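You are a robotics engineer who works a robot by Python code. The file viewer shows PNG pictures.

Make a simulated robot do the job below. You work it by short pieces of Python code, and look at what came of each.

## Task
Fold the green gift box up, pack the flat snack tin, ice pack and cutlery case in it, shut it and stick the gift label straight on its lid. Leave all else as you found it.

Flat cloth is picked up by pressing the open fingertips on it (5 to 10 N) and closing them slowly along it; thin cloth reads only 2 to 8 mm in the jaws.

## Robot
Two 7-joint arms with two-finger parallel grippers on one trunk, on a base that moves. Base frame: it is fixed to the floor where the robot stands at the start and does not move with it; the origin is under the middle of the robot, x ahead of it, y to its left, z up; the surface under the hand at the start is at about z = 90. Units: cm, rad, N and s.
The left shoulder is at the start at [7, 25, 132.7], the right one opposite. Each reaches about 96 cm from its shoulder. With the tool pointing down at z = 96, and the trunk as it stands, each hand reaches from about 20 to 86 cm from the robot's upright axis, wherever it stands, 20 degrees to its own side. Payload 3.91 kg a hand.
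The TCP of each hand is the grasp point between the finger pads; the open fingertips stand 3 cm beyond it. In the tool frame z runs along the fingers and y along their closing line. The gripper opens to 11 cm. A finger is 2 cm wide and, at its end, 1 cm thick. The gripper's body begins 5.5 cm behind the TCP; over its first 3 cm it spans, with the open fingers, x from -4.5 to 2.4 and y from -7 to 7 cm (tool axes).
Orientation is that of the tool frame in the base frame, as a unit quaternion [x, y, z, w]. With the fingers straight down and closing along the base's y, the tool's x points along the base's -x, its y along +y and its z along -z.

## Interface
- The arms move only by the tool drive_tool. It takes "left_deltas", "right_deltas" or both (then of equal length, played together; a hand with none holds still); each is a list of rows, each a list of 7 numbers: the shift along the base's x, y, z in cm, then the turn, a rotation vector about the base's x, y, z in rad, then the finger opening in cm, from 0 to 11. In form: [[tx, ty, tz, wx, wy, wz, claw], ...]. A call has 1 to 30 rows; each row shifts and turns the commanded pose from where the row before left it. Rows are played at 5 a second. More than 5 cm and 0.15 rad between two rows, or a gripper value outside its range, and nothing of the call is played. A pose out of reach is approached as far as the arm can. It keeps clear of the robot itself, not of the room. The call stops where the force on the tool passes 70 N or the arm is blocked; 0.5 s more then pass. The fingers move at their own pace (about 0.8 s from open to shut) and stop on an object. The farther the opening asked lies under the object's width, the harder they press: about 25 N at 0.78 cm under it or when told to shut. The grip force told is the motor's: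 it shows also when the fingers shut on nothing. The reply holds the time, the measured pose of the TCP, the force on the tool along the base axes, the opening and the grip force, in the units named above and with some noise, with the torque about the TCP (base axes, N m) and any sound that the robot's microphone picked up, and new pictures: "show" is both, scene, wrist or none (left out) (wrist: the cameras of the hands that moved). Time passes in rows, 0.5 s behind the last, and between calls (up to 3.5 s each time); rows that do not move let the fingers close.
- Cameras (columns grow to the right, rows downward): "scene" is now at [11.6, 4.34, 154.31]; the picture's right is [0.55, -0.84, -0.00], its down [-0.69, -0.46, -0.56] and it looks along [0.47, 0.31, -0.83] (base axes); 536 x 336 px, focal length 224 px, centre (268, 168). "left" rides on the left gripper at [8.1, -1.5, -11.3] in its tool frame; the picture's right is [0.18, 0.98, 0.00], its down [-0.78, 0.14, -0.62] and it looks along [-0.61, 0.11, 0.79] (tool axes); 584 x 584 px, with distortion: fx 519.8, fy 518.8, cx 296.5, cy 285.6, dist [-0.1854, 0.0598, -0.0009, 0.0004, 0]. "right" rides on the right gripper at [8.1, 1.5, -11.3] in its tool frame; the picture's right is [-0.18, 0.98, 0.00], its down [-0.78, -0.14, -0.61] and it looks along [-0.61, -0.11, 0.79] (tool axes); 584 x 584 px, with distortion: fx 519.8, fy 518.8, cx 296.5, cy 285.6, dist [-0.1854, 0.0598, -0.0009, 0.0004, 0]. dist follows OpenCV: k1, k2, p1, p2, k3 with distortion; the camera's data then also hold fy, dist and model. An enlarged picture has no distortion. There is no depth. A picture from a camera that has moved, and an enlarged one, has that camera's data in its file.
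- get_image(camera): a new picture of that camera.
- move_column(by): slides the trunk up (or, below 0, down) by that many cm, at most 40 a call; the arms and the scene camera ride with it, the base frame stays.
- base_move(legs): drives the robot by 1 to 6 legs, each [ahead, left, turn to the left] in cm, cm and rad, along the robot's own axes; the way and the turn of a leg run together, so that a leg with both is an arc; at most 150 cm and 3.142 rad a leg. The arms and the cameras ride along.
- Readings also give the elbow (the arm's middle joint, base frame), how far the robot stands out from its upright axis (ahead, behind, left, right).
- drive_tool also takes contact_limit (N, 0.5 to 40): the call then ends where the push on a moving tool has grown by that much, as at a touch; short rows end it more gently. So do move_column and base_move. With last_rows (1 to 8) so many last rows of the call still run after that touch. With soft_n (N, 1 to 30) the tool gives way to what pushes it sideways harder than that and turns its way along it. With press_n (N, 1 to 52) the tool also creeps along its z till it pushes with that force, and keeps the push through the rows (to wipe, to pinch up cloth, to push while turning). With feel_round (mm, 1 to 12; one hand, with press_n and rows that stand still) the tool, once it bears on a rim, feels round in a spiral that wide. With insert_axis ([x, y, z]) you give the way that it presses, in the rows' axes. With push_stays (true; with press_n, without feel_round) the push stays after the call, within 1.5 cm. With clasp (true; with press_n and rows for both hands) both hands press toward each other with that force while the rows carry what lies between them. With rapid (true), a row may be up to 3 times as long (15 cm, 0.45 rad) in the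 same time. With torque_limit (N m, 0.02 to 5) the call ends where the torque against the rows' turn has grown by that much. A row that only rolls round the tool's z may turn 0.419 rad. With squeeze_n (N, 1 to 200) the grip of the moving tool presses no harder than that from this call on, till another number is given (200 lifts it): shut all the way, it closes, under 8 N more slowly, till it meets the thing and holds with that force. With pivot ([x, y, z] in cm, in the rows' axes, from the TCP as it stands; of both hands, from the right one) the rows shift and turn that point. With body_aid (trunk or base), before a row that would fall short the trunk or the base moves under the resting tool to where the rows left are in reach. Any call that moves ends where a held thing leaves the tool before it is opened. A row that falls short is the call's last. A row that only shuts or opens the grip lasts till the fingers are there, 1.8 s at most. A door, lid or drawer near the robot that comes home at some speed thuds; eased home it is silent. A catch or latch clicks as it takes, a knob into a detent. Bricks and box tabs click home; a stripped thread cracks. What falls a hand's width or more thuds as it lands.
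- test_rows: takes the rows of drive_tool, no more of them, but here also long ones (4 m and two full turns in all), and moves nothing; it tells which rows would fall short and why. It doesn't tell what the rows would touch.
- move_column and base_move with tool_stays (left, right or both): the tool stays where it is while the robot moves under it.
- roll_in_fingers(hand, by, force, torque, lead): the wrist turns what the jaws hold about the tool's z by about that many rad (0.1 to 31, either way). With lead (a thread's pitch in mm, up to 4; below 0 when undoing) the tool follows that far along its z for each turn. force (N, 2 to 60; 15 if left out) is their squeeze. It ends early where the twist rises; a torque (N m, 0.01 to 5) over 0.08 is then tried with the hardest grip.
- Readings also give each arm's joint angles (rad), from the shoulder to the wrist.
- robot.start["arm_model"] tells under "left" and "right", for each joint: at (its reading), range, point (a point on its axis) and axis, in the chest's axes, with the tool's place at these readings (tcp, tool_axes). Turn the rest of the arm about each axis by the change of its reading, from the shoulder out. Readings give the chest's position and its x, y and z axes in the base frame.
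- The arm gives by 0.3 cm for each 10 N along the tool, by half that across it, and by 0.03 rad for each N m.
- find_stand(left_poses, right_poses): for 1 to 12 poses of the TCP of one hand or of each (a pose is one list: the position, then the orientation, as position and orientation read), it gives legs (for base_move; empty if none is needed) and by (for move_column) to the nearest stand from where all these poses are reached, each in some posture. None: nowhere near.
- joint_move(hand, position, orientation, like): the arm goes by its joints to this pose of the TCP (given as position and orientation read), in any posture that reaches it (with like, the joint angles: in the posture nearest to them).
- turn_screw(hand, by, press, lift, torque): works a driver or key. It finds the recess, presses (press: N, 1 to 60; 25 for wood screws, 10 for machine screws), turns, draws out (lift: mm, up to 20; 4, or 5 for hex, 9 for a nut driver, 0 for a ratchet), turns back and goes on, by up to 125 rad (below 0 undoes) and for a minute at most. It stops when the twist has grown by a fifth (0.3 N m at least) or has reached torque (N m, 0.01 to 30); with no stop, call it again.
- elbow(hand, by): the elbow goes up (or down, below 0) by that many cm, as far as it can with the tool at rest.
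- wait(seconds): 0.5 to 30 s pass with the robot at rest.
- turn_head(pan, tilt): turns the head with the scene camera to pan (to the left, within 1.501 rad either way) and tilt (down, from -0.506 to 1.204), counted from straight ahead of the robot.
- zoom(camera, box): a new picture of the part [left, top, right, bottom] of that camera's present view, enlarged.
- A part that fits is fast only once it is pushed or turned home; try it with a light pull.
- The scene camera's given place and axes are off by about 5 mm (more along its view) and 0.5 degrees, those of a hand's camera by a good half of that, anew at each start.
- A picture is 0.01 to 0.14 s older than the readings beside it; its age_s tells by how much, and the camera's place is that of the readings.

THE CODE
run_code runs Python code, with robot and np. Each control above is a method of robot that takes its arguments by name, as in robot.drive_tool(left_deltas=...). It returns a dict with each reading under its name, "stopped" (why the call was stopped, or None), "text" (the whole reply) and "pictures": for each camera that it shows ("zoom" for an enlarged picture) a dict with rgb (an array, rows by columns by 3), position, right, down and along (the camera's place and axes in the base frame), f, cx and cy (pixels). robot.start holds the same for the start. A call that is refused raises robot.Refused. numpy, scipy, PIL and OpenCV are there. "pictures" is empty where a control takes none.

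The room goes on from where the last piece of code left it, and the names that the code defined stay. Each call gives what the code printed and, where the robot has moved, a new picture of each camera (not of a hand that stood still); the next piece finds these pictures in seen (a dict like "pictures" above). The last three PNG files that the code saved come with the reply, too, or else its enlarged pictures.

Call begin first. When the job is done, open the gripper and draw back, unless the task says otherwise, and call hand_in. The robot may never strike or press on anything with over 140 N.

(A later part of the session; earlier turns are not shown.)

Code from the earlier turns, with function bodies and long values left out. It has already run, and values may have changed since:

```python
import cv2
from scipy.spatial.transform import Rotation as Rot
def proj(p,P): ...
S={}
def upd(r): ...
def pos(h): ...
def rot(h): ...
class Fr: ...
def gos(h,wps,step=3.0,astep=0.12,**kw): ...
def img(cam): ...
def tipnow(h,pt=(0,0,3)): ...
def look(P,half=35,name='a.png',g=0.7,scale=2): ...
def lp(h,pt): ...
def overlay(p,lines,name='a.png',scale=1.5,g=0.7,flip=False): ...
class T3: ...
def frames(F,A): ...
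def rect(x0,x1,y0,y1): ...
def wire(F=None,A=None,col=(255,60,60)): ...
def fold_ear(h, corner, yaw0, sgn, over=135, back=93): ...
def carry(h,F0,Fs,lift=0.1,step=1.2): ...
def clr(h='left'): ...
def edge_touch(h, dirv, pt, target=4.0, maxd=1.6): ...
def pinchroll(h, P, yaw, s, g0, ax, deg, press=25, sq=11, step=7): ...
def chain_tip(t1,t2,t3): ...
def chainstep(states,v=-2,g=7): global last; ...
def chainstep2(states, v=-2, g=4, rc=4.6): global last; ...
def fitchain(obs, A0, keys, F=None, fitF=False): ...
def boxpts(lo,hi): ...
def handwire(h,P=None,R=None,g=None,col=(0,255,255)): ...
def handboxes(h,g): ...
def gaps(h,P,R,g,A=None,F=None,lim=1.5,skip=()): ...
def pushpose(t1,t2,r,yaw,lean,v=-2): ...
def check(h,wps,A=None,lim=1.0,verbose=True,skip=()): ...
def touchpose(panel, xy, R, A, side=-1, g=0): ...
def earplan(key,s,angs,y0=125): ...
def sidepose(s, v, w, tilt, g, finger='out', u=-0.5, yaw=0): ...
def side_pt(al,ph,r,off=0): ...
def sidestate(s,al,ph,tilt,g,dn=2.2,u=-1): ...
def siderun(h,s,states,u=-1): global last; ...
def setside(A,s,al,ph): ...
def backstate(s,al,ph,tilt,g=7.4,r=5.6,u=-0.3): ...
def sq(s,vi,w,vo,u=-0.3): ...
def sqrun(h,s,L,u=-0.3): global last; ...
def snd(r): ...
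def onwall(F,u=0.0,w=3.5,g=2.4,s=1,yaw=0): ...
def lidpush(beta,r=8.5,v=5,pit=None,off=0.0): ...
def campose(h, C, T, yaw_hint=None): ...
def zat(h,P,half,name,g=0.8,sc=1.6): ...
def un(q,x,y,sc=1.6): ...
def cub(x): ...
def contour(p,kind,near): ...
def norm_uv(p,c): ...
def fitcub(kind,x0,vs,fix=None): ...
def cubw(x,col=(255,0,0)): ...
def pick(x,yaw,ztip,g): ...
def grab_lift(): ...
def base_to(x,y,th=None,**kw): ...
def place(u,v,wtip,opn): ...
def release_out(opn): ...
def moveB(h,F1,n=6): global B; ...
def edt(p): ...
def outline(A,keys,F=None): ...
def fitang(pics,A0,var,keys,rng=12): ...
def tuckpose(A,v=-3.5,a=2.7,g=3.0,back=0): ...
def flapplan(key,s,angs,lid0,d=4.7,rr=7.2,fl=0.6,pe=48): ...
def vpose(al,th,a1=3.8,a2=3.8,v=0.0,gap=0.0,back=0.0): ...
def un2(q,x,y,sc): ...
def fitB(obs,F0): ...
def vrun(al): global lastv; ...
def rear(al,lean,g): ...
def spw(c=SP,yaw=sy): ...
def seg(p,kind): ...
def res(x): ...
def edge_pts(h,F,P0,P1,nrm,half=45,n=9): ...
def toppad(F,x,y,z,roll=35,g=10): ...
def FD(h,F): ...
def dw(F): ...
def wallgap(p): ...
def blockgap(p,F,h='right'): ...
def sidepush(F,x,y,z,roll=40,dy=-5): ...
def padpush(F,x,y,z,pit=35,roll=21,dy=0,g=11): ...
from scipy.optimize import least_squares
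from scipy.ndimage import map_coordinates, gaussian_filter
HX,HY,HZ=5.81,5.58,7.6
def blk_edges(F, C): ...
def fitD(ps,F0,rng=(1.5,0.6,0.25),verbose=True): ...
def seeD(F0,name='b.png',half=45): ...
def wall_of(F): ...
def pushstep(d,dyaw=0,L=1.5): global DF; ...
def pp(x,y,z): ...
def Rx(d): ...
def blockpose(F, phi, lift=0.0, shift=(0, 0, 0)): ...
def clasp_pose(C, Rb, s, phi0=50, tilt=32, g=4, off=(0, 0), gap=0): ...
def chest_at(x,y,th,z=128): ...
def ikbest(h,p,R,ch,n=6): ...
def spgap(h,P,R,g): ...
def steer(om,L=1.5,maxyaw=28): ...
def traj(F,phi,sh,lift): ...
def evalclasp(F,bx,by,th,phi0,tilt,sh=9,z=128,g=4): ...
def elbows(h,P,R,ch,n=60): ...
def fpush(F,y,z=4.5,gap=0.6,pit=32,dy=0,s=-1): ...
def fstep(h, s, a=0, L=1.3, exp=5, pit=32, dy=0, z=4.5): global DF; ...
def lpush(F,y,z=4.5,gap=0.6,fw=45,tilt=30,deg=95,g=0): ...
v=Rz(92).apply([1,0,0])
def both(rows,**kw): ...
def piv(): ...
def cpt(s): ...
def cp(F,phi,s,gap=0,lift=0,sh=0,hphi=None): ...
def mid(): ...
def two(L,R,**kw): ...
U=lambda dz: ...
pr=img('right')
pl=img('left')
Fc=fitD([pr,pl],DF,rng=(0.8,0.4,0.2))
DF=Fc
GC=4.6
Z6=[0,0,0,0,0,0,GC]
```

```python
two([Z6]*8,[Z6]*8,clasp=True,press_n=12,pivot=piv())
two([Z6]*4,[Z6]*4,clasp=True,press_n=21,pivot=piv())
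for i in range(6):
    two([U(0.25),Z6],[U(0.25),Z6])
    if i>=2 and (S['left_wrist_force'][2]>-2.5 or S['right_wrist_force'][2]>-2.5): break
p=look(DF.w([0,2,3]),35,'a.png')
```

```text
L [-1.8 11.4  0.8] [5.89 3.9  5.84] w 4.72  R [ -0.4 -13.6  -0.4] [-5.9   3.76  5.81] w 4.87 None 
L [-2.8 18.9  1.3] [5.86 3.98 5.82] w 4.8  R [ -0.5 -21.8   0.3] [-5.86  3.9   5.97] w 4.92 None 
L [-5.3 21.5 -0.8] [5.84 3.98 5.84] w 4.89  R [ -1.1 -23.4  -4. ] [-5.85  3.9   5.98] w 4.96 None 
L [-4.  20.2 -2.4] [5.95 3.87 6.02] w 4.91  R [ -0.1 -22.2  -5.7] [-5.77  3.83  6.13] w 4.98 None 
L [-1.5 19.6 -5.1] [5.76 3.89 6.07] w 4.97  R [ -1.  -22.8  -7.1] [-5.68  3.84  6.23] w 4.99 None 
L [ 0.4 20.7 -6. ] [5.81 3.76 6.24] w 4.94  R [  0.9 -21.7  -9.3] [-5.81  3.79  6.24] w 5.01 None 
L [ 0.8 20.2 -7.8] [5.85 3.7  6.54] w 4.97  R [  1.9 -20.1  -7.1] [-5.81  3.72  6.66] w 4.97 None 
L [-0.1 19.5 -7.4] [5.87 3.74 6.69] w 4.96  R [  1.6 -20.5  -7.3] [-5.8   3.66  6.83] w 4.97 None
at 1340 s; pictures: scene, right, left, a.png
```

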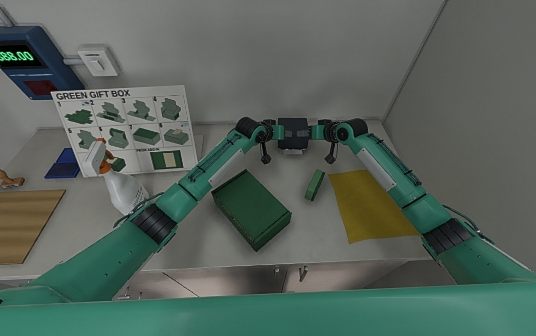

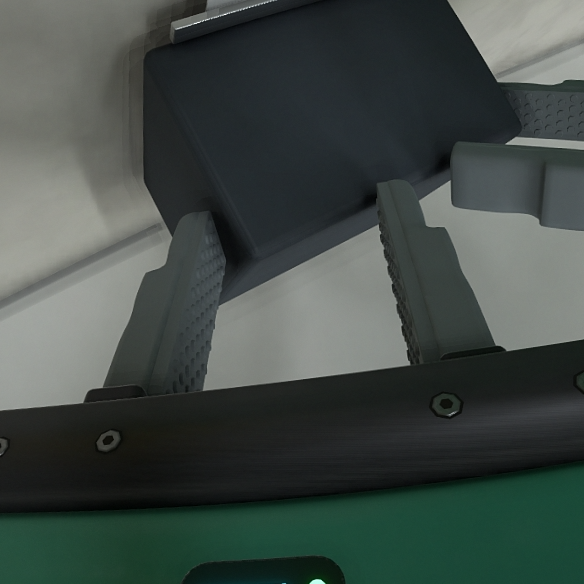

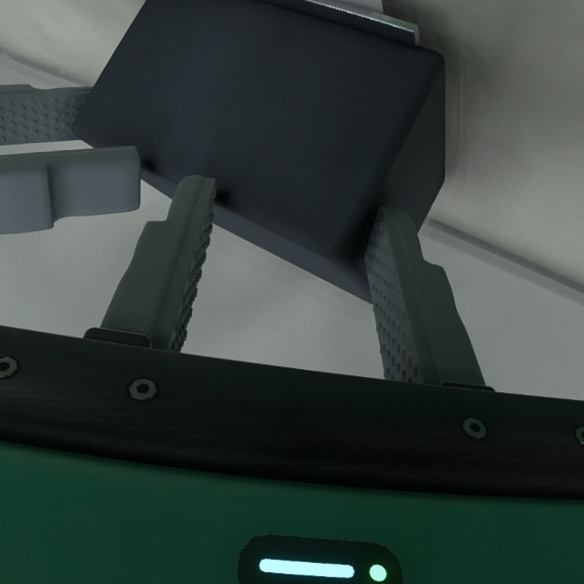

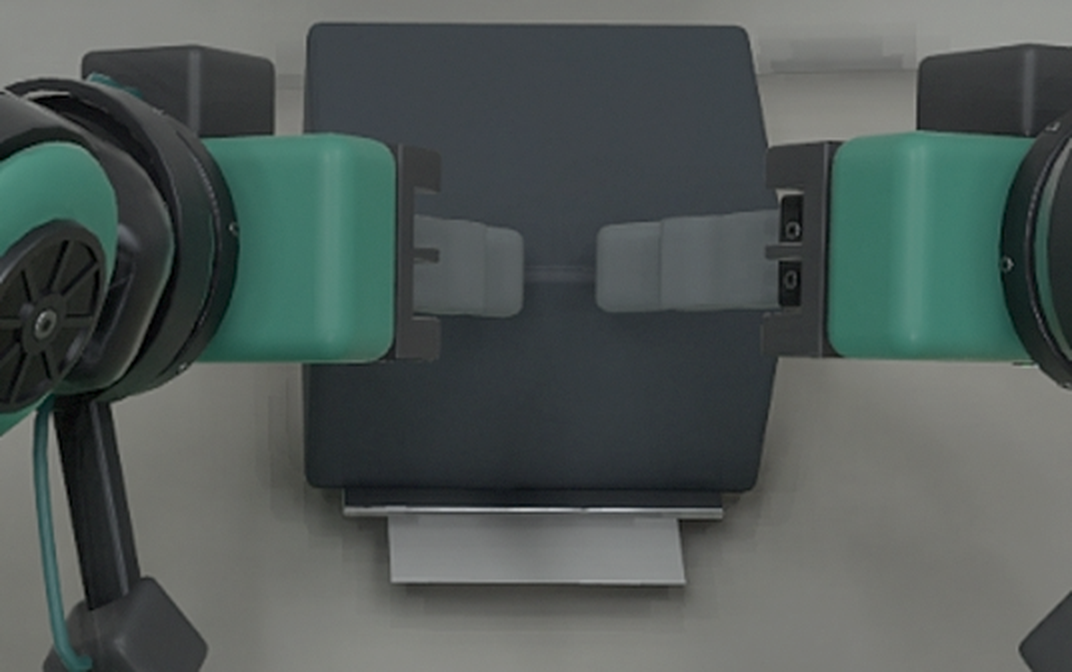

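```python
RH=np.hypot(9.43,5.9); AL0=np.degrees(np.arctan2(5.9,9.43)); xa=DF.d([1,0,0]); ya=DF.d([0,1,0])
def hz(phi): return RH*np.sin(np.radians(AL0+phi))
def tiltrows(p0,p1,dy,drot,n):
    ph=np.linspace(p0,p1,n+1)
    return [list(ya*dy/n+np.array([0,0,hz(b)-hz(a)]))+list(xa*np.radians(drot)/n)+[GC] for a,b in zip(ph[:-1],ph[1:])]
def stat(): print('   hinge',mid().round(2),'pitch',round(float(np.degrees(np.arctan2(-rot('right').apply([0,0,1])@ya,-rot('right').apply([0,0,1])[2]))),1),'el',np.round(S['left_elbow']),np.round(S['right_elbow']),'q4',S['left_joint angles'][3],S['right_joint angles'][3],clr()[0])
R_=tiltrows(5.4,22,2.5,17,10)+[Z6]*2
r=two(R_,R_,clasp=True,press_n=22,pivot=piv()); stat()
p=look(mid()-[0,0,2],35,'a.png')
```

```text
L [ 0.5 21.4 -6.9] [5.68 6.21 9.02] w 5.01  R [  2.4 -22.3  -9. ] [-5.8   6.15  9.11] w 4.99 None 
   hinge [73.96  9.82 99.07] pitch 27.4 el [ 34.  47. 109.] [ 33. -24. 109.] q4 1.248 1.47 19.8
at 1343 s; pictures: scene, right, left, a.png
```

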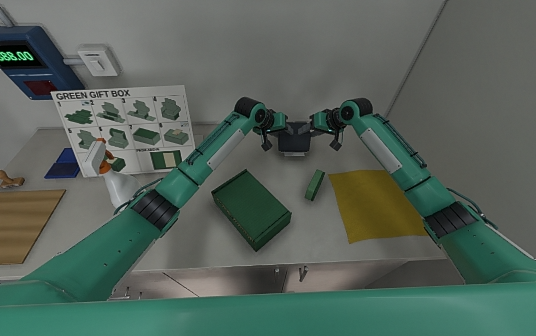

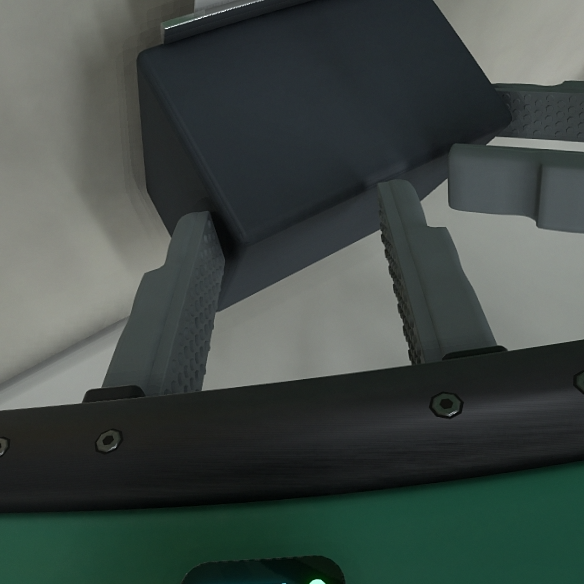

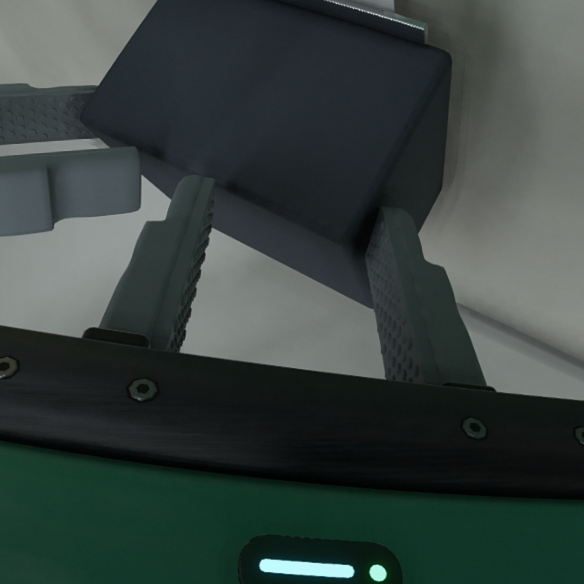

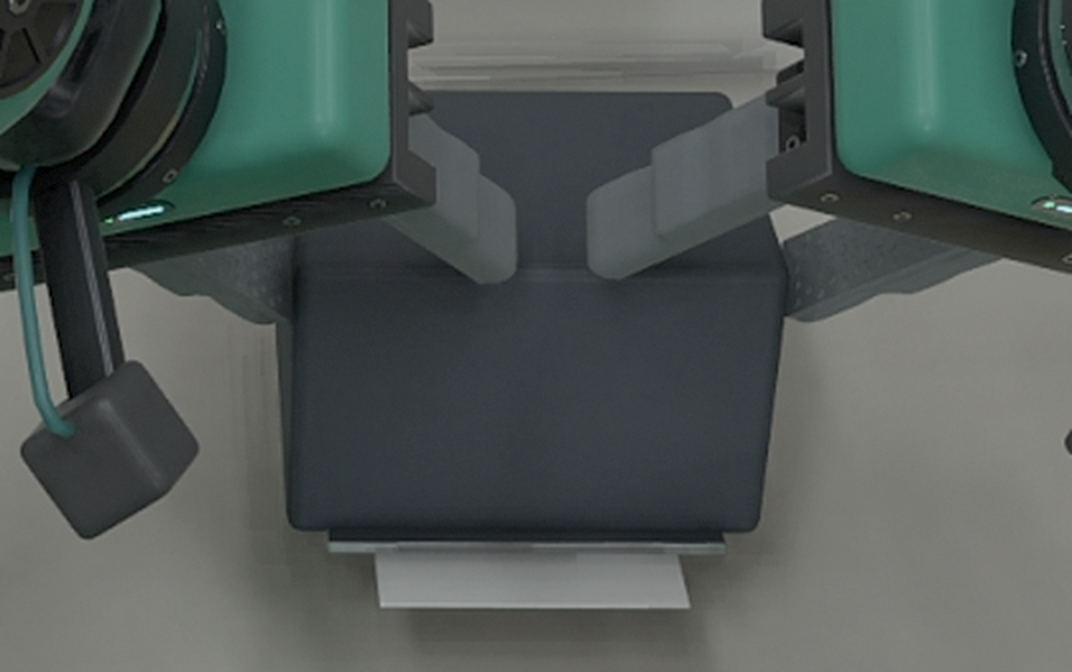

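```python
class P3:
    def __init__(s,o,R): s.o=np.array(o,float); s.R=R
    def w(s,x): return s.o+s.R.apply(x)
    def l(s,x): return s.R.inv().apply(np.array(x)-s.o)
    def d(s,x): return s.R.apply(x)
def fit6(ps,F0,rng=(1.0,0.5,0.25,0.15),prior=0.05):
    F=F0; G=[gaussian_filter(p['rgb'].astype(float).mean(2),0.8) for p in ps]; RGB=[p['rgb'].astype(float) for p in ps]
    for R_ in rng:
        obs=[]
        for p,g,rgb in zip(ps,G,RGB):
            C=np.array(p['position']); cen=proj(p,F.w([0,0,HZ/2]))[0]
            for a,b in blk_edges(F,C):
                for t in np.linspace(0,1,20):
                    L=a+(b-a)*t; P=F.w(L); uv=proj(p,P)[0]; uv2=proj(p,F.w(L+(b-a)*0.01))[0]; d=uv2-uv; d/=np.linalg.norm(d); n=np.array([-d[1],d[0]])
                    if n@(uv-cen)<0:n=-n
                    k=p['f']/np.linalg.norm(P-C); s=np.arange(-R_*k,R_*k,0.5); q=uv+s[:,None]*n
                    if (q<6).any() or (q[:,0]>g.shape[1]-7).any() or (q[:,1]>g.shape[0]-7).any(): continue
                    v=map_coordinates(g,[q[:,1],q[:,0]],order=1); dv=np.gradient(v); i=np.argmax(dv)
                    if i<1 or i>len(s)-2: continue
                    ci=rgb[int((q[i]-n*5)[1]),int((q[i]-n*5)[0])]; co=rgb[int((q[i]+n*5)[1]),int((q[i]+n*5)[0])]
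                    if dv[i]>1.2 and ci[2]>ci[0]+2 and ci.mean()<62 and co.mean()>ci.mean()+22 and abs(co[1]-co[0])<14: obs.append((p,L,q[i],n,k))
        c=F.w([0,0,HZ/2]); Fb=F
        def mk(x): 
            R=Rot.from_rotvec(x[3:]/6)*Fb.R; return P3(c+x[:3]-R.apply([0,0,HZ/2]),R)
        def res(x):
            f=mk(x); return np.r_[[(proj(p,f.w(L))[0]-q)@n/k for p,L,q,n,k in obs],prior*x]
        o=least_squares(res,np.zeros(6),loss='soft_l1',f_scale=0.06); F=mk(o.x)
    print('n',len(obs),'med',np.median(np.abs(o.fun)).round(3),'ypr',F.R.as_euler('ZYX',degrees=True).round(1),'tips',F.l(tipnow('left',cpt(1))).round(2),F.l(tipnow('right',cpt(-1))).round(2),'edge z',(F.w([HX,-HY,0])[2]-90).round(2),(F.w([-HX,-HY,0])[2]-90).round(2))
    return F
def guess(phi,hp=(4.0,6.1)):
    R=DF.R*Rx(phi); return P3(mid()-R.apply([0,hp[0],hp[1]]),R)
pr=img('right'); pl=img('left'); G6=fit6([pr,pl],guess(21))
overlay(pr,dw(G6),'a.png',1.5,flip=True); overlay(pl,dw(G6),'b.png',1.5,flip=True)
```

```text
n 99 med 0.037 ypr [92.2  0.2 15.3] tips [5.6  4.03 6.84] [-5.89  4.15  6.85] edge z -0.11 -0.06
at 1343 s; pictures: a.png, b.png
```

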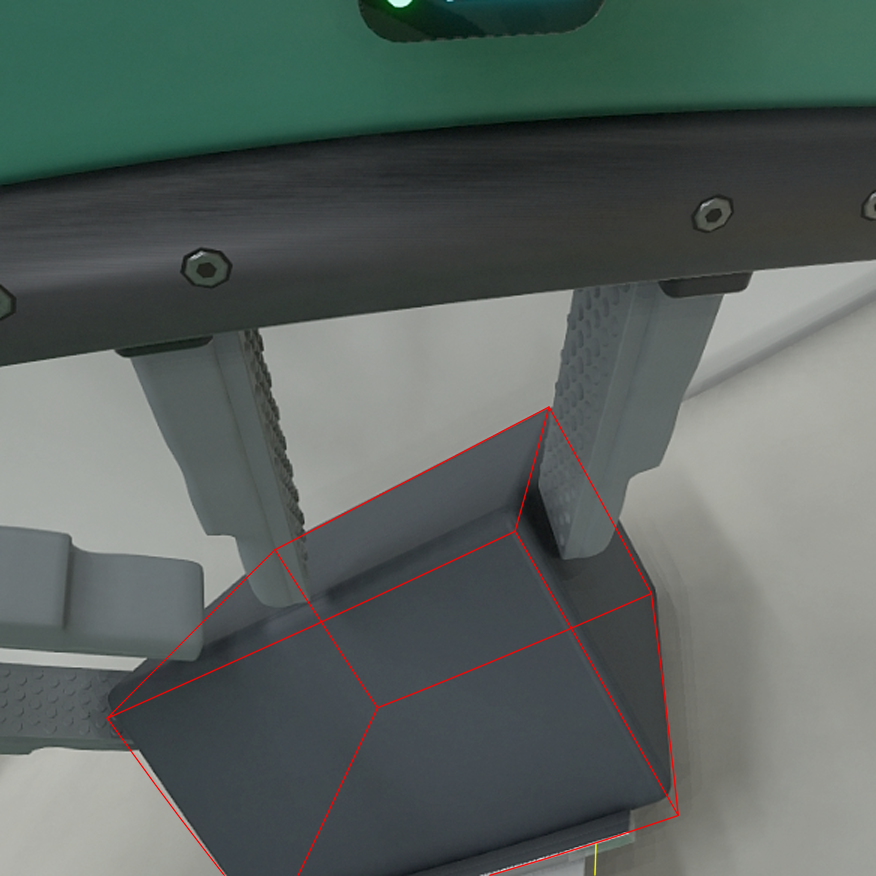

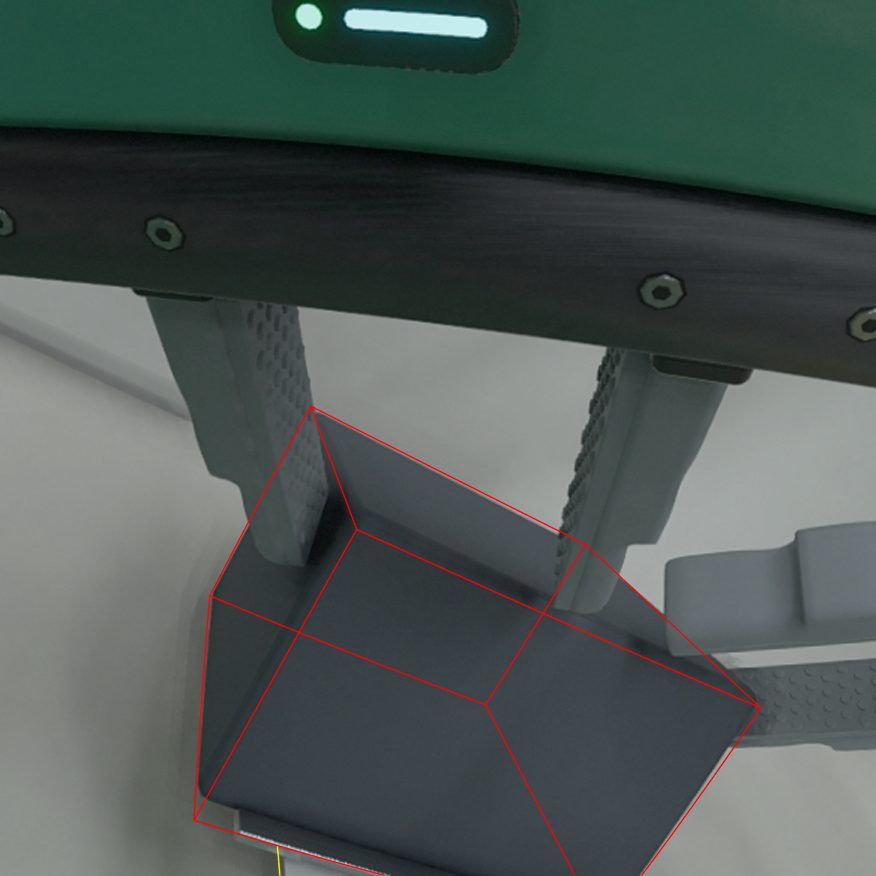

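```python
def tilt_est():
    pr=img('right'); pl=img('left'); return pr,pl
R_=[[0,0,-0.27]+list(-xa*np.radians(2.2))+[GC]]*6+[Z6]
r=two(R_,R_,clasp=True,press_n=22,pivot=piv()); stat()
def cornerpix(p,box):
    g=p['rgb'].astype(np.float32).mean(2); return g[box[1]:box[3],box[0]:box[2]]
def shift(a,b):
    w=cv2.createHanningWindow(a.shape[::-1],cv2.CV_32F); return np.round(cv2.phaseCorrelate(a,b,w)[0],1)
BR_=(120,10,250,120); BL_=(340,5,470,115)
def snap(): return cornerpix(img('right'),BR_),cornerpix(img('left'),BL_)
a=snap(); r=upd(robot.wait(seconds=1.5)); b=snap(); print('creep px 22N',shift(a[0],b[0]),shift(a[1],b[1]),S['left_mean force'],S['right_mean force'])
r=two([Z6]*4,[Z6]*4,clasp=True,press_n=32,pivot=piv()); 
a=snap(); r=upd(robot.wait(seconds=1.5)); b=snap(); print('creep px 32N',shift(a[0],b[0]),shift(a[1],b[1]),S['left_mean force'],S['right_mean force'])
p=look(mid()-[0,0,2],35,'a.png')
```

```text
L [-3.4 21.2 -0.7] [5.75 6.42 7.81] w 4.91  R [ -5.  -21.1  -3.2] [-5.92  6.36  7.88] w 4.91 None 
   hinge [73.75  9.8  97.84] pitch 40.3 el [ 31.  47. 106.] [ 30. -25. 107.] q4 1.342 1.553 21.7
creep px 22N [0.4 0. ] [0.4 0.1] [-4.21, 20.9, -1.76] [-4.0, -21.55, -2.72]
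L [-4.8 29.8 -0.5] [5.75 6.4  7.72] w 5.07  R [ -5.4 -31.2  -2.4] [-5.95  6.42  7.9 ] w 5.06 None 
creep px 32N [0.5 0. ] [0.9 0.1] [-5.86, 30.71, -0.9] [-4.36, -31.05, -2.38]
at 1349 s; pictures: scene, right, left, a.png
```

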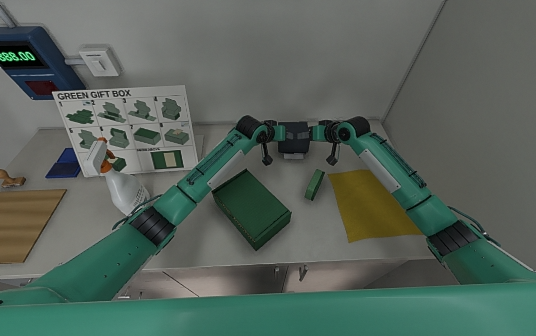

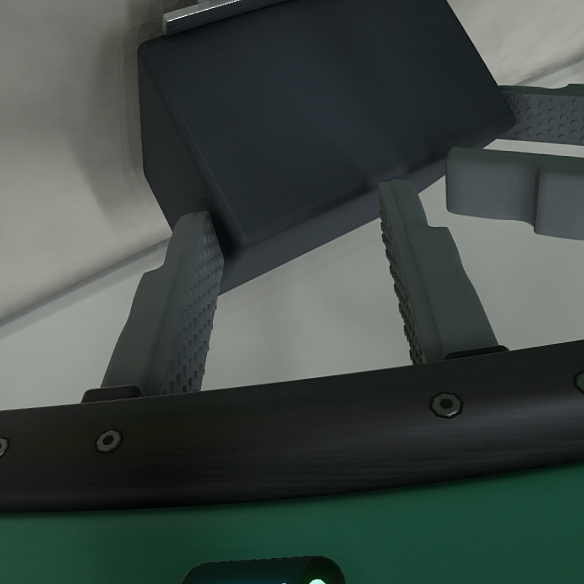

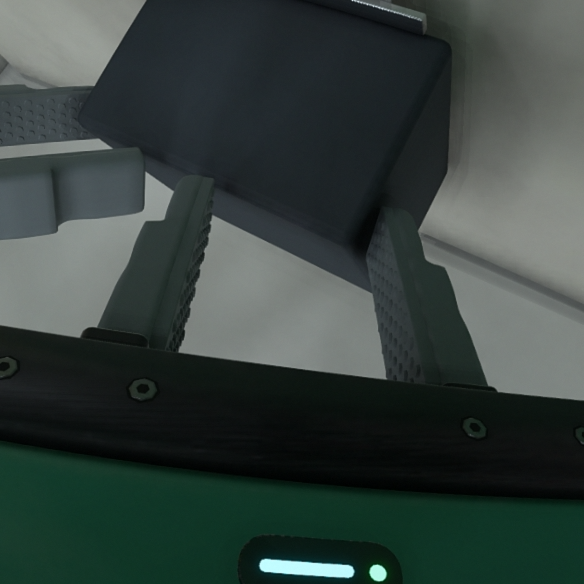

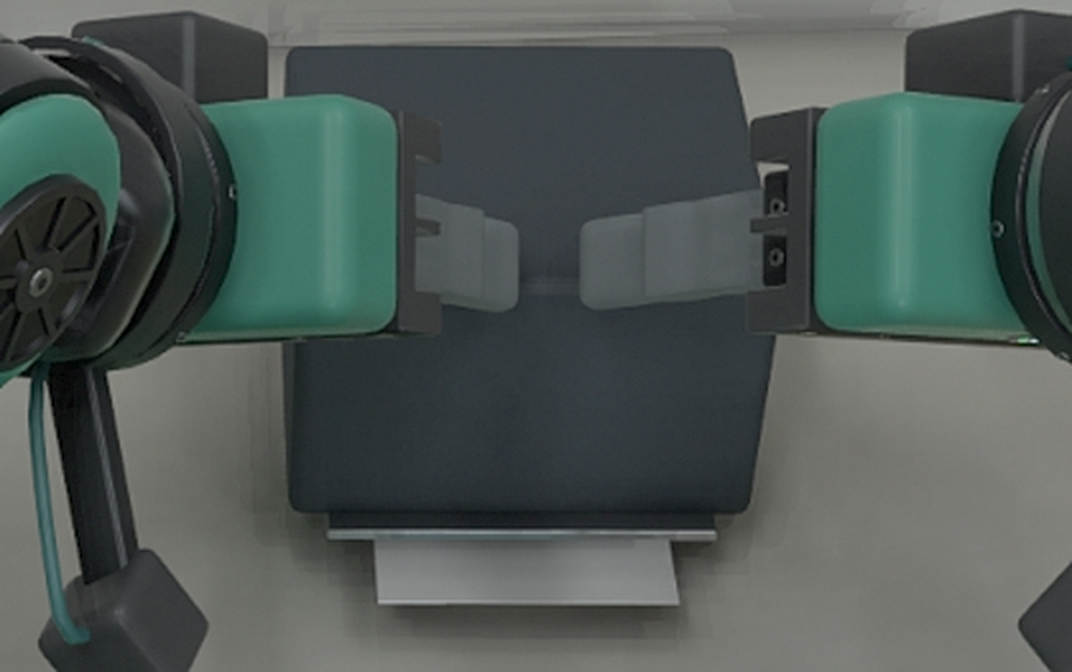

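```python
R_=[list(-ya*0.2)+[0,0,0,GC]]*3+[Z6]*3
r=two(R_,R_,clasp=True,press_n=40,pivot=piv()); stat()
a=snap(); r=upd(robot.wait(seconds=1.0)); b=snap(); print('creep px 40N',shift(a[0],b[0]),shift(a[1],b[1]),S['left_mean force'],S['right_mean force'])
print(gaps('left',pos('left')-[0,0,1.5],rot('left'),GC,lim=2),spgap('right',pos('right')-[0,0,1.5],rot('right'),GC))
p=look(mid()-[0,0,2],35,'a.png')
```

```text
L [-7.9 39.4 -0.6] [5.74 5.68 7.81] w 5.26  R [ -4.4 -40.6  -2.4] [-5.56  5.73  7.88] w 5.25 None 
   hinge [74.43  9.99 97.85] pitch 40.5 el [ 32.  47. 107.] [ 30. -24. 107.] q4 1.311 1.541 21.8
creep px 40N [0.5 0. ] [ 0.4 -0. ] [-7.68, 39.5, -0.55] [-3.65, -40.42, -2.28]
{} 2.4
at 1352 s; pictures: scene, right, left, a.png
```

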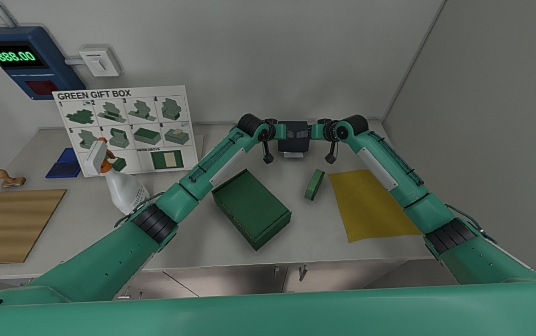

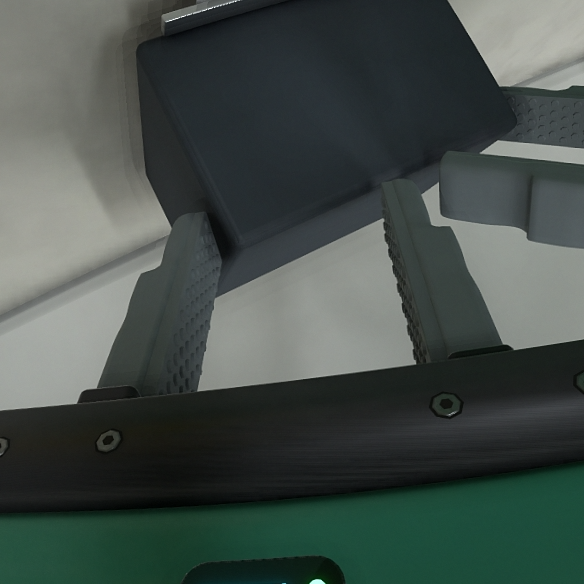

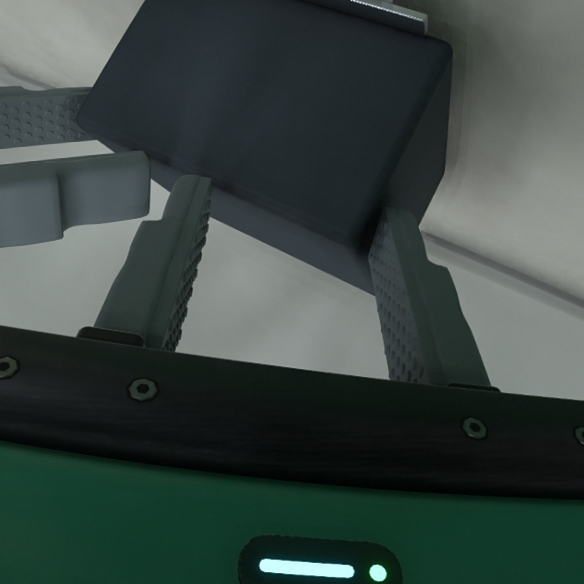

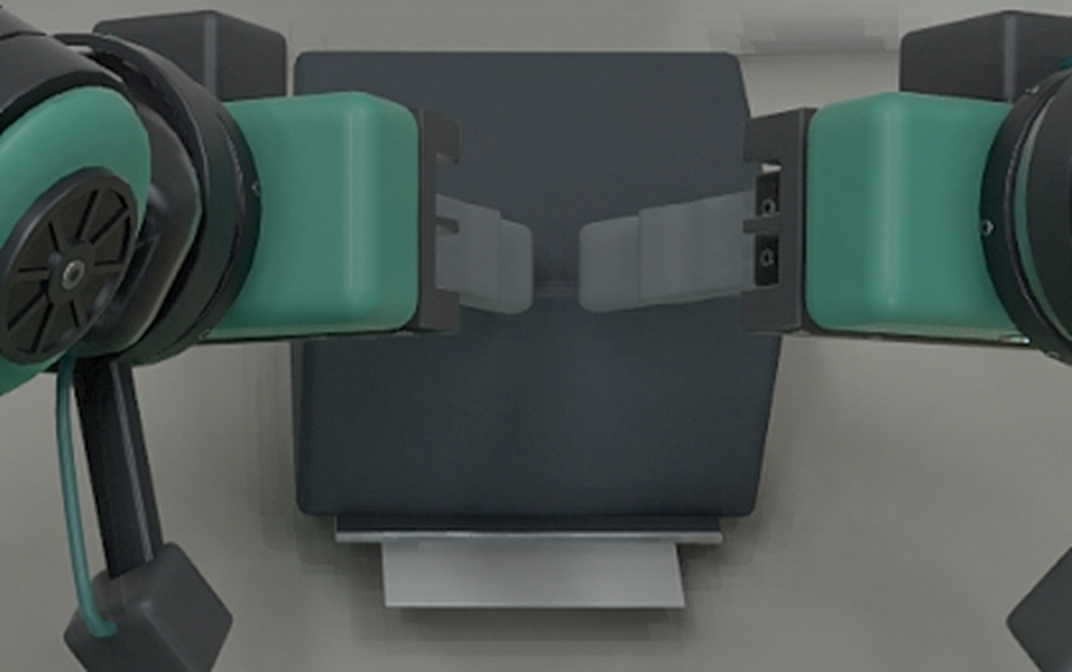

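```python
R_=[list(ya*0.25+[0,0,-0.24])+list(-xa*np.radians(0.6))+[GC]]*6+[Z6]*2
r=two(R_,R_,clasp=True,press_n=28,pivot=piv()); stat()
r=two([Z6]*5,[Z6]*5,clasp=True,press_n=8,pivot=piv()); stat()
r=two([list(xa*0.3)+[0,0,0,GC]]*4+[Z6],[list(-xa*0.3)+[0,0,0,GC]]*4+[Z6])
pr=img('right'); pl=img('left'); F0=Fr(*(mid()-ya*4.1)[:2],91.5)
Fc=fitD([pr,pl],F0,rng=(1.0,0.5,0.25))
overlay(pr,dw(Fc),'a.png',1.5,flip=True); overlay(pl,dw(Fc),'b.png',1.5,flip=True)
print(Fc.l(tipnow('left',cpt(1))),Fc.l(tipnow('right',cpt(-1))))
```

```text
L [ 3.1 28.7  2.1] [5.85 7.02 6.53] w 5.07  R [  2.1 -28.7   2. ] [-5.84  6.97  6.72] w 5.03 None 
   hinge [73.14  9.87 96.62] pitch 44.8 el [ 30.  48. 105.] [ 28. -25. 106.] q4 1.372 1.59 23.1
L [2.1 9.3 0.1] [5.91 7.21 6.53] w 4.75  R [ 3.4 -8.5 -0.6] [-5.98  7.09  6.67] w 4.69 None 
   hinge [72.98  9.83 96.6 ] pitch 44.9 el [ 30.  48. 105.] [ 28. -25. 106.] q4 1.379 1.581 22.8
L [ 0.  -0.1  0.8] [6.59 7.43 6.54] w 4.64  R [ 0.2  0.6 -0.3] [-6.68  7.31  6.62] w 4.58 None 
fitD [77.15 10.03 91.24] n 84 med 0.054
[6.52 4.45 6.54] [-6.75  4.31  6.62]
at 1358 s; pictures: scene, right, left, a.png, b.png
```

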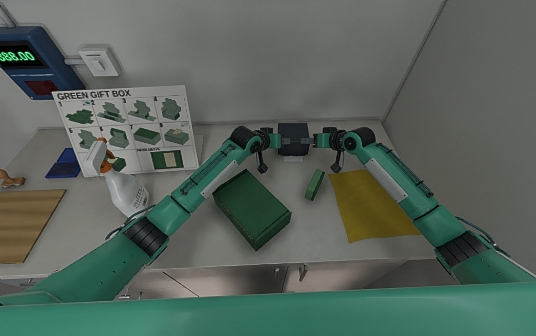

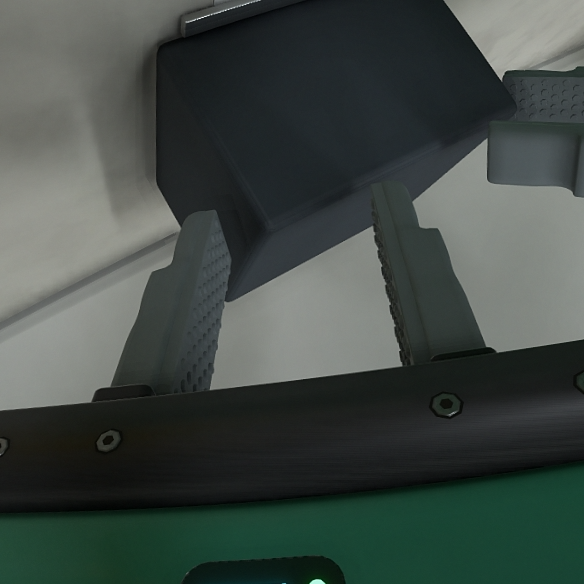

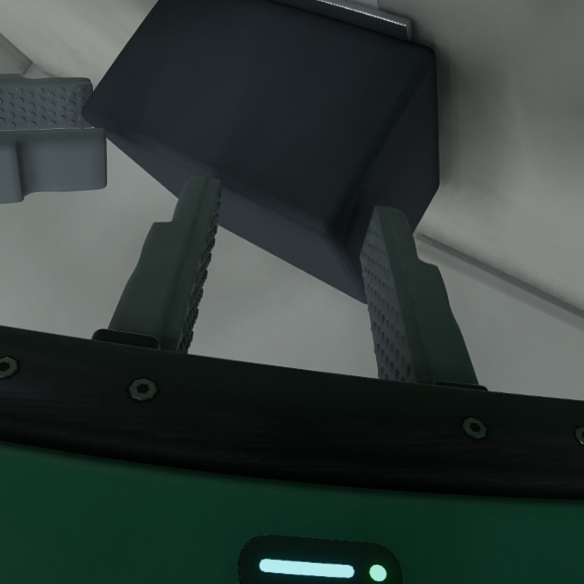

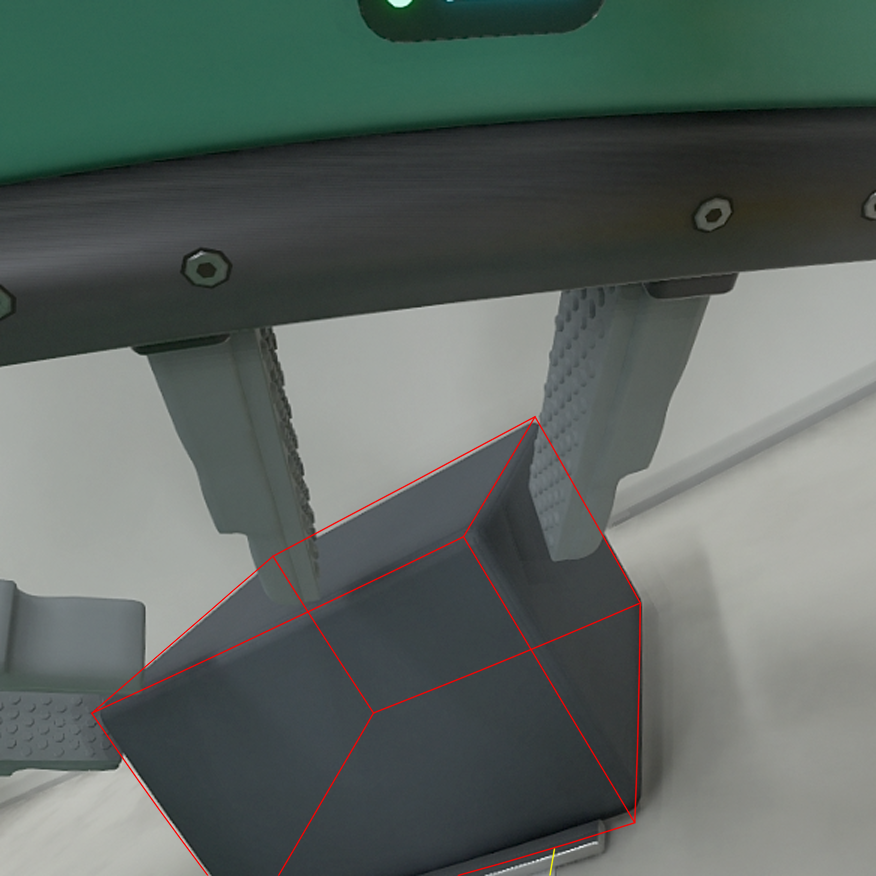

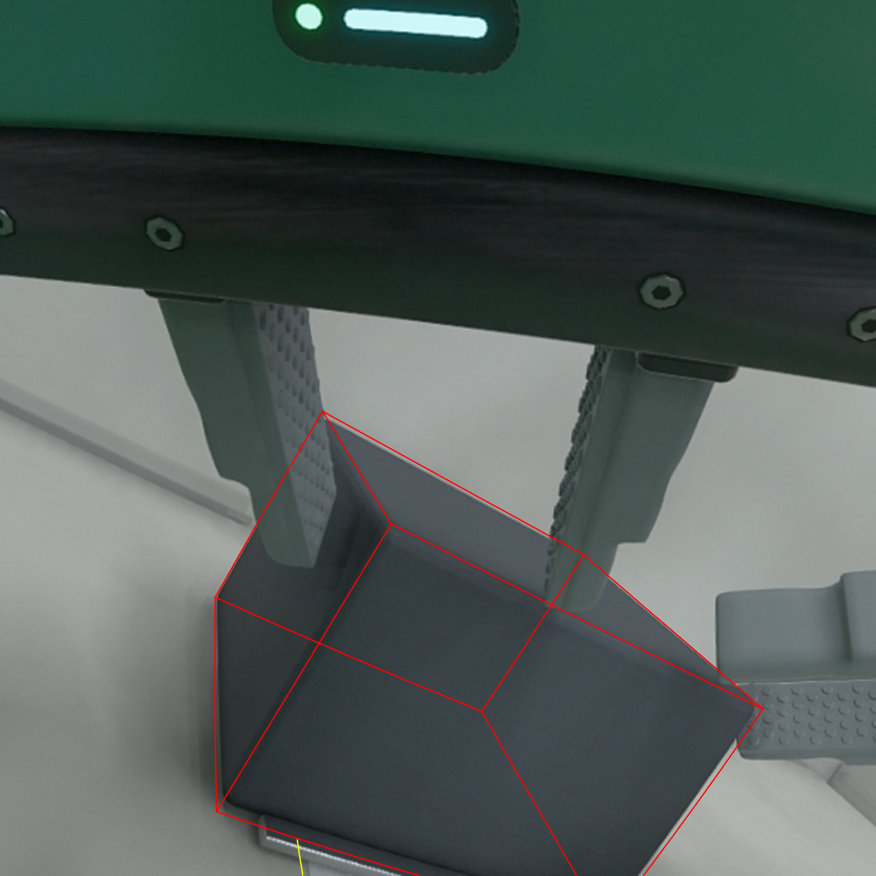

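```python
DF=Fr(77.15,10.03,91.3); xa=DF.d([1,0,0]); ya=DF.d([0,1,0]); OFF=(3.7,1.95); PH0=42; GC=5.0; Z6=[0,0,0,0,0,0,GC]
for h,s in(('left',1),('right',-1)):
    w=cp(DF,0,s,0.6); print(h,blockgap(w,DF,h),spgap(h,*w),gaps(h,*w,lim=2))
    r=gos(h,[w],step=0.5,contact_limit=4,quiet=True); print(DF.l(tipnow(h,cpt(s))),r['stopped'])
two([Z6]*8,[Z6]*8,clasp=True,press_n=12,pivot=piv())
two([Z6]*5,[Z6]*5,clasp=True,press_n=38,pivot=piv()); stat()
a0=snap()
hp=DF.l(mid()); RH=np.hypot(hp[1]+HY,hp[2]); AL0=np.degrees(np.arctan2(hp[2],hp[1]+HY)); print(RH,AL0)
R_=[[0,0,0.2,0,0,0,GC]]*3+tiltrows(0,12,0.5,12,6)+[Z6]*2
r=two(R_,R_,clasp=True,press_n=38,pivot=piv()); stat(); b=snap(); print(shift(a0[0],b[0]),shift(a0[1],b[1]))
if max(S['left_wrist_force'][2],S['right_wrist_force'][2])<-4:
    R_=tiltrows(12,25,1.5,13,7)+[Z6]*2
    r=two(R_,R_,clasp=True,press_n=38,pivot=piv()); stat(); b=snap(); print(shift(a0[0],b[0]),shift(a0[1],b[1]))
p=look(mid()-[0,0,2],35,'a.png')
```

```text
left {'tip1': 0.6, 'tip-1': 0.2} 9.0 {'cam/back': 1.7, 'cam/lid': 1.6}
[6.38 3.62 5.97] None
right {'tip1': 0.2, 'tip-1': 0.6} 2.3 {}
[-6.58  3.7   5.71] None
L [-1.1 11.6  1. ] [5.83 3.63 5.81] w 5.19  R [ -2.3 -12.5   0.5] [-5.94  3.75  5.82] w 5.16 None 
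L [-6.2 35.6  2.3] [5.69 3.53 5.96] w 5.6  R [ -5.4 -35.9   2. ] [-5.89  3.69  5.9 ] w 5.58 None 
   hinge [73.54  9.85 95.93] pitch 41.7 el [ 31.  47. 106.] [ 29. -24. 106.] q4 1.318 1.545 22.8
10.93641631629376 32.820990925703384
L [ 1.8 37.3 -7.1] [5.66 3.71 7.53] w 5.71  R [  1.9 -37.2  -8.7] [-5.7   4.02  7.54] w 5.76 None 
   hinge [73.28  9.92 97.54] pitch 29.2 el [ 33.  46. 108.] [ 32. -24. 109.] q4 1.264 1.504 21.1
[-4.3  1.7] [5.2 1.8]
L [ 0.6 38.4 -8.7] [5.72 5.18 9.09] w 5.72  R [  2.1 -38.8  -7.6] [-5.56  5.28  9.18] w 5.81 None 
   hinge [71.92  9.99 99.13] pitch 16.5 el [ 35.  45. 111.] [ 35. -23. 111.] q4 1.189 1.44 20.6
[-6.6  2.2] [6.1 2.4]
at 1368 s; pictures: scene, right, left, a.png
```

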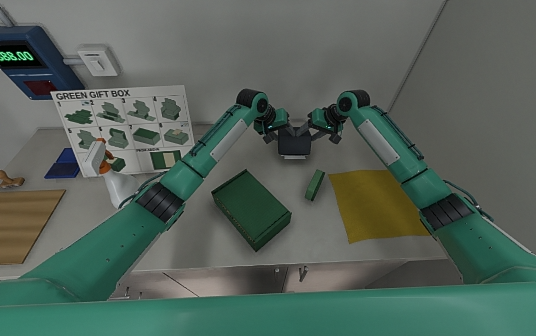

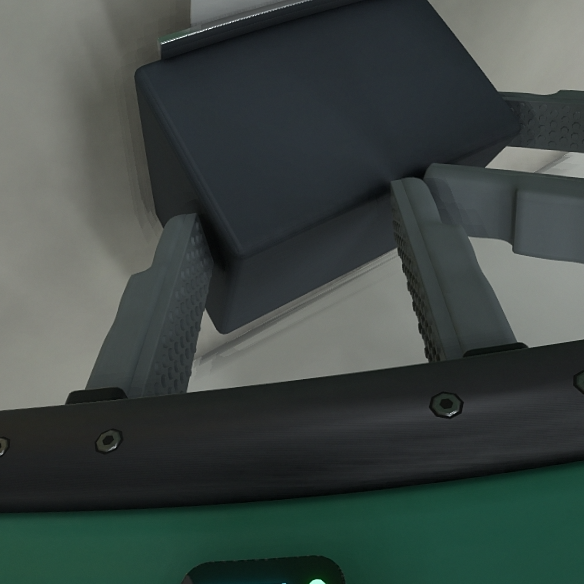

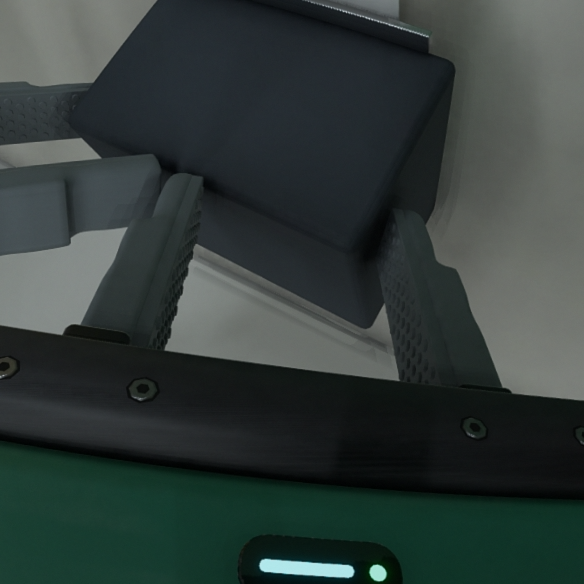

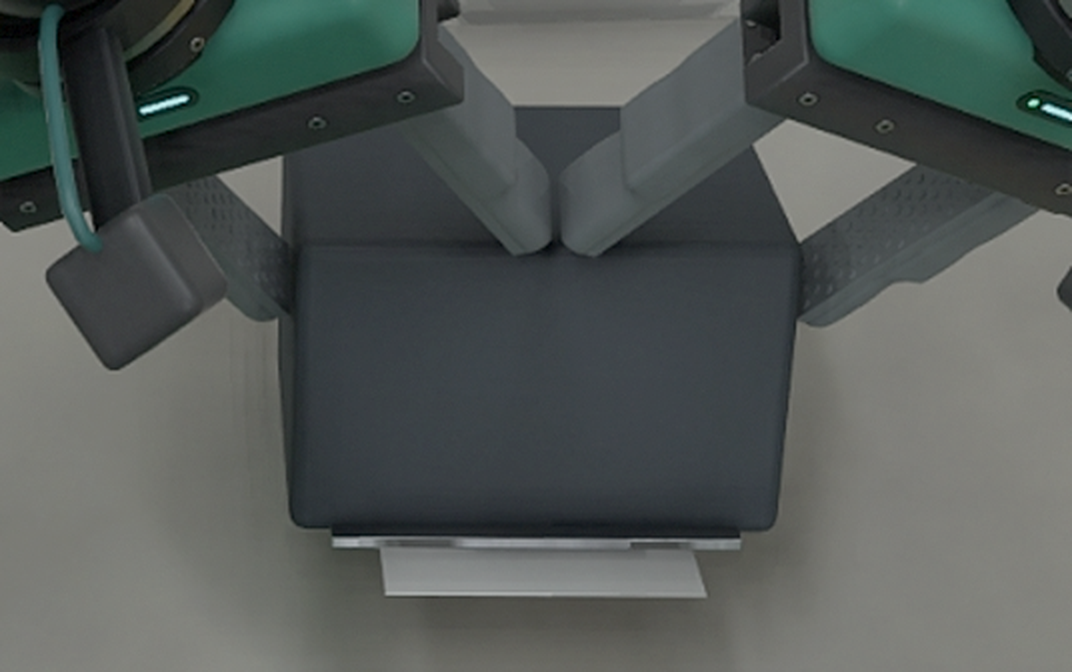

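```python
R_=tiltrows(25,42,3.5,17,10)+[Z6]*2
r=two(R_,R_,clasp=True,press_n=37,pivot=piv()); stat(); b=snap(); print(shift(a0[0],b[0]),shift(a0[1],b[1]))
if max(S['left_wrist_force'][2],S['right_wrist_force'][2])<-4 and not r['bad']:
    R_=tiltrows(42,57,3.3,14,9)+[Z6]*2
    r=two(R_,R_,clasp=True,press_n=37,pivot=piv()); stat(); b=snap(); print(shift(a0[0],b[0]),shift(a0[1],b[1]))
p=look(mid()-[0,0,2],38,'a.png')
pr=img('right'); pl=img('left'); G6=fit6([pr,pl],guess(54,(3.9,6.1)))
overlay(pr,dw(G6),'b.png',1.5,flip=True)
```

```text
L [ 0.  38.1 -8.8] [ 5.54  8.81 10.39] w 5.74  R [  2.5 -38.5  -8.3] [-5.78  8.82 10.68] w 5.81 None 
   hinge [ 68.34   9.71 100.53] pitch -0.1 el [ 37.  43. 112.] [ 36. -22. 112.] q4 1.103 1.367 21.2
[-6.6  2.9] [9.  2.7]
L [-1.1 38.4 -9.4] [ 5.46 11.97 10.71] w 5.72  R [  3.6 -36.6  -7. ] [-5.74 12.12 11.02] w 5.75 None 
   hinge [ 65.11   9.62 100.87] pitch -14.0 el [ 37.  42. 113.] [ 37. -21. 113.] q4 1.021 1.295 21.7
[-9.5 11.5] [13.4 12.3]
n 62 med 0.021 ypr [92.2  0.7 47.3] tips [5.41 3.69 6.7 ] [-5.79  4.04  6.59] edge z -0.65 -0.51
at 1377 s; pictures: scene, right, left, a.png, b.png
```

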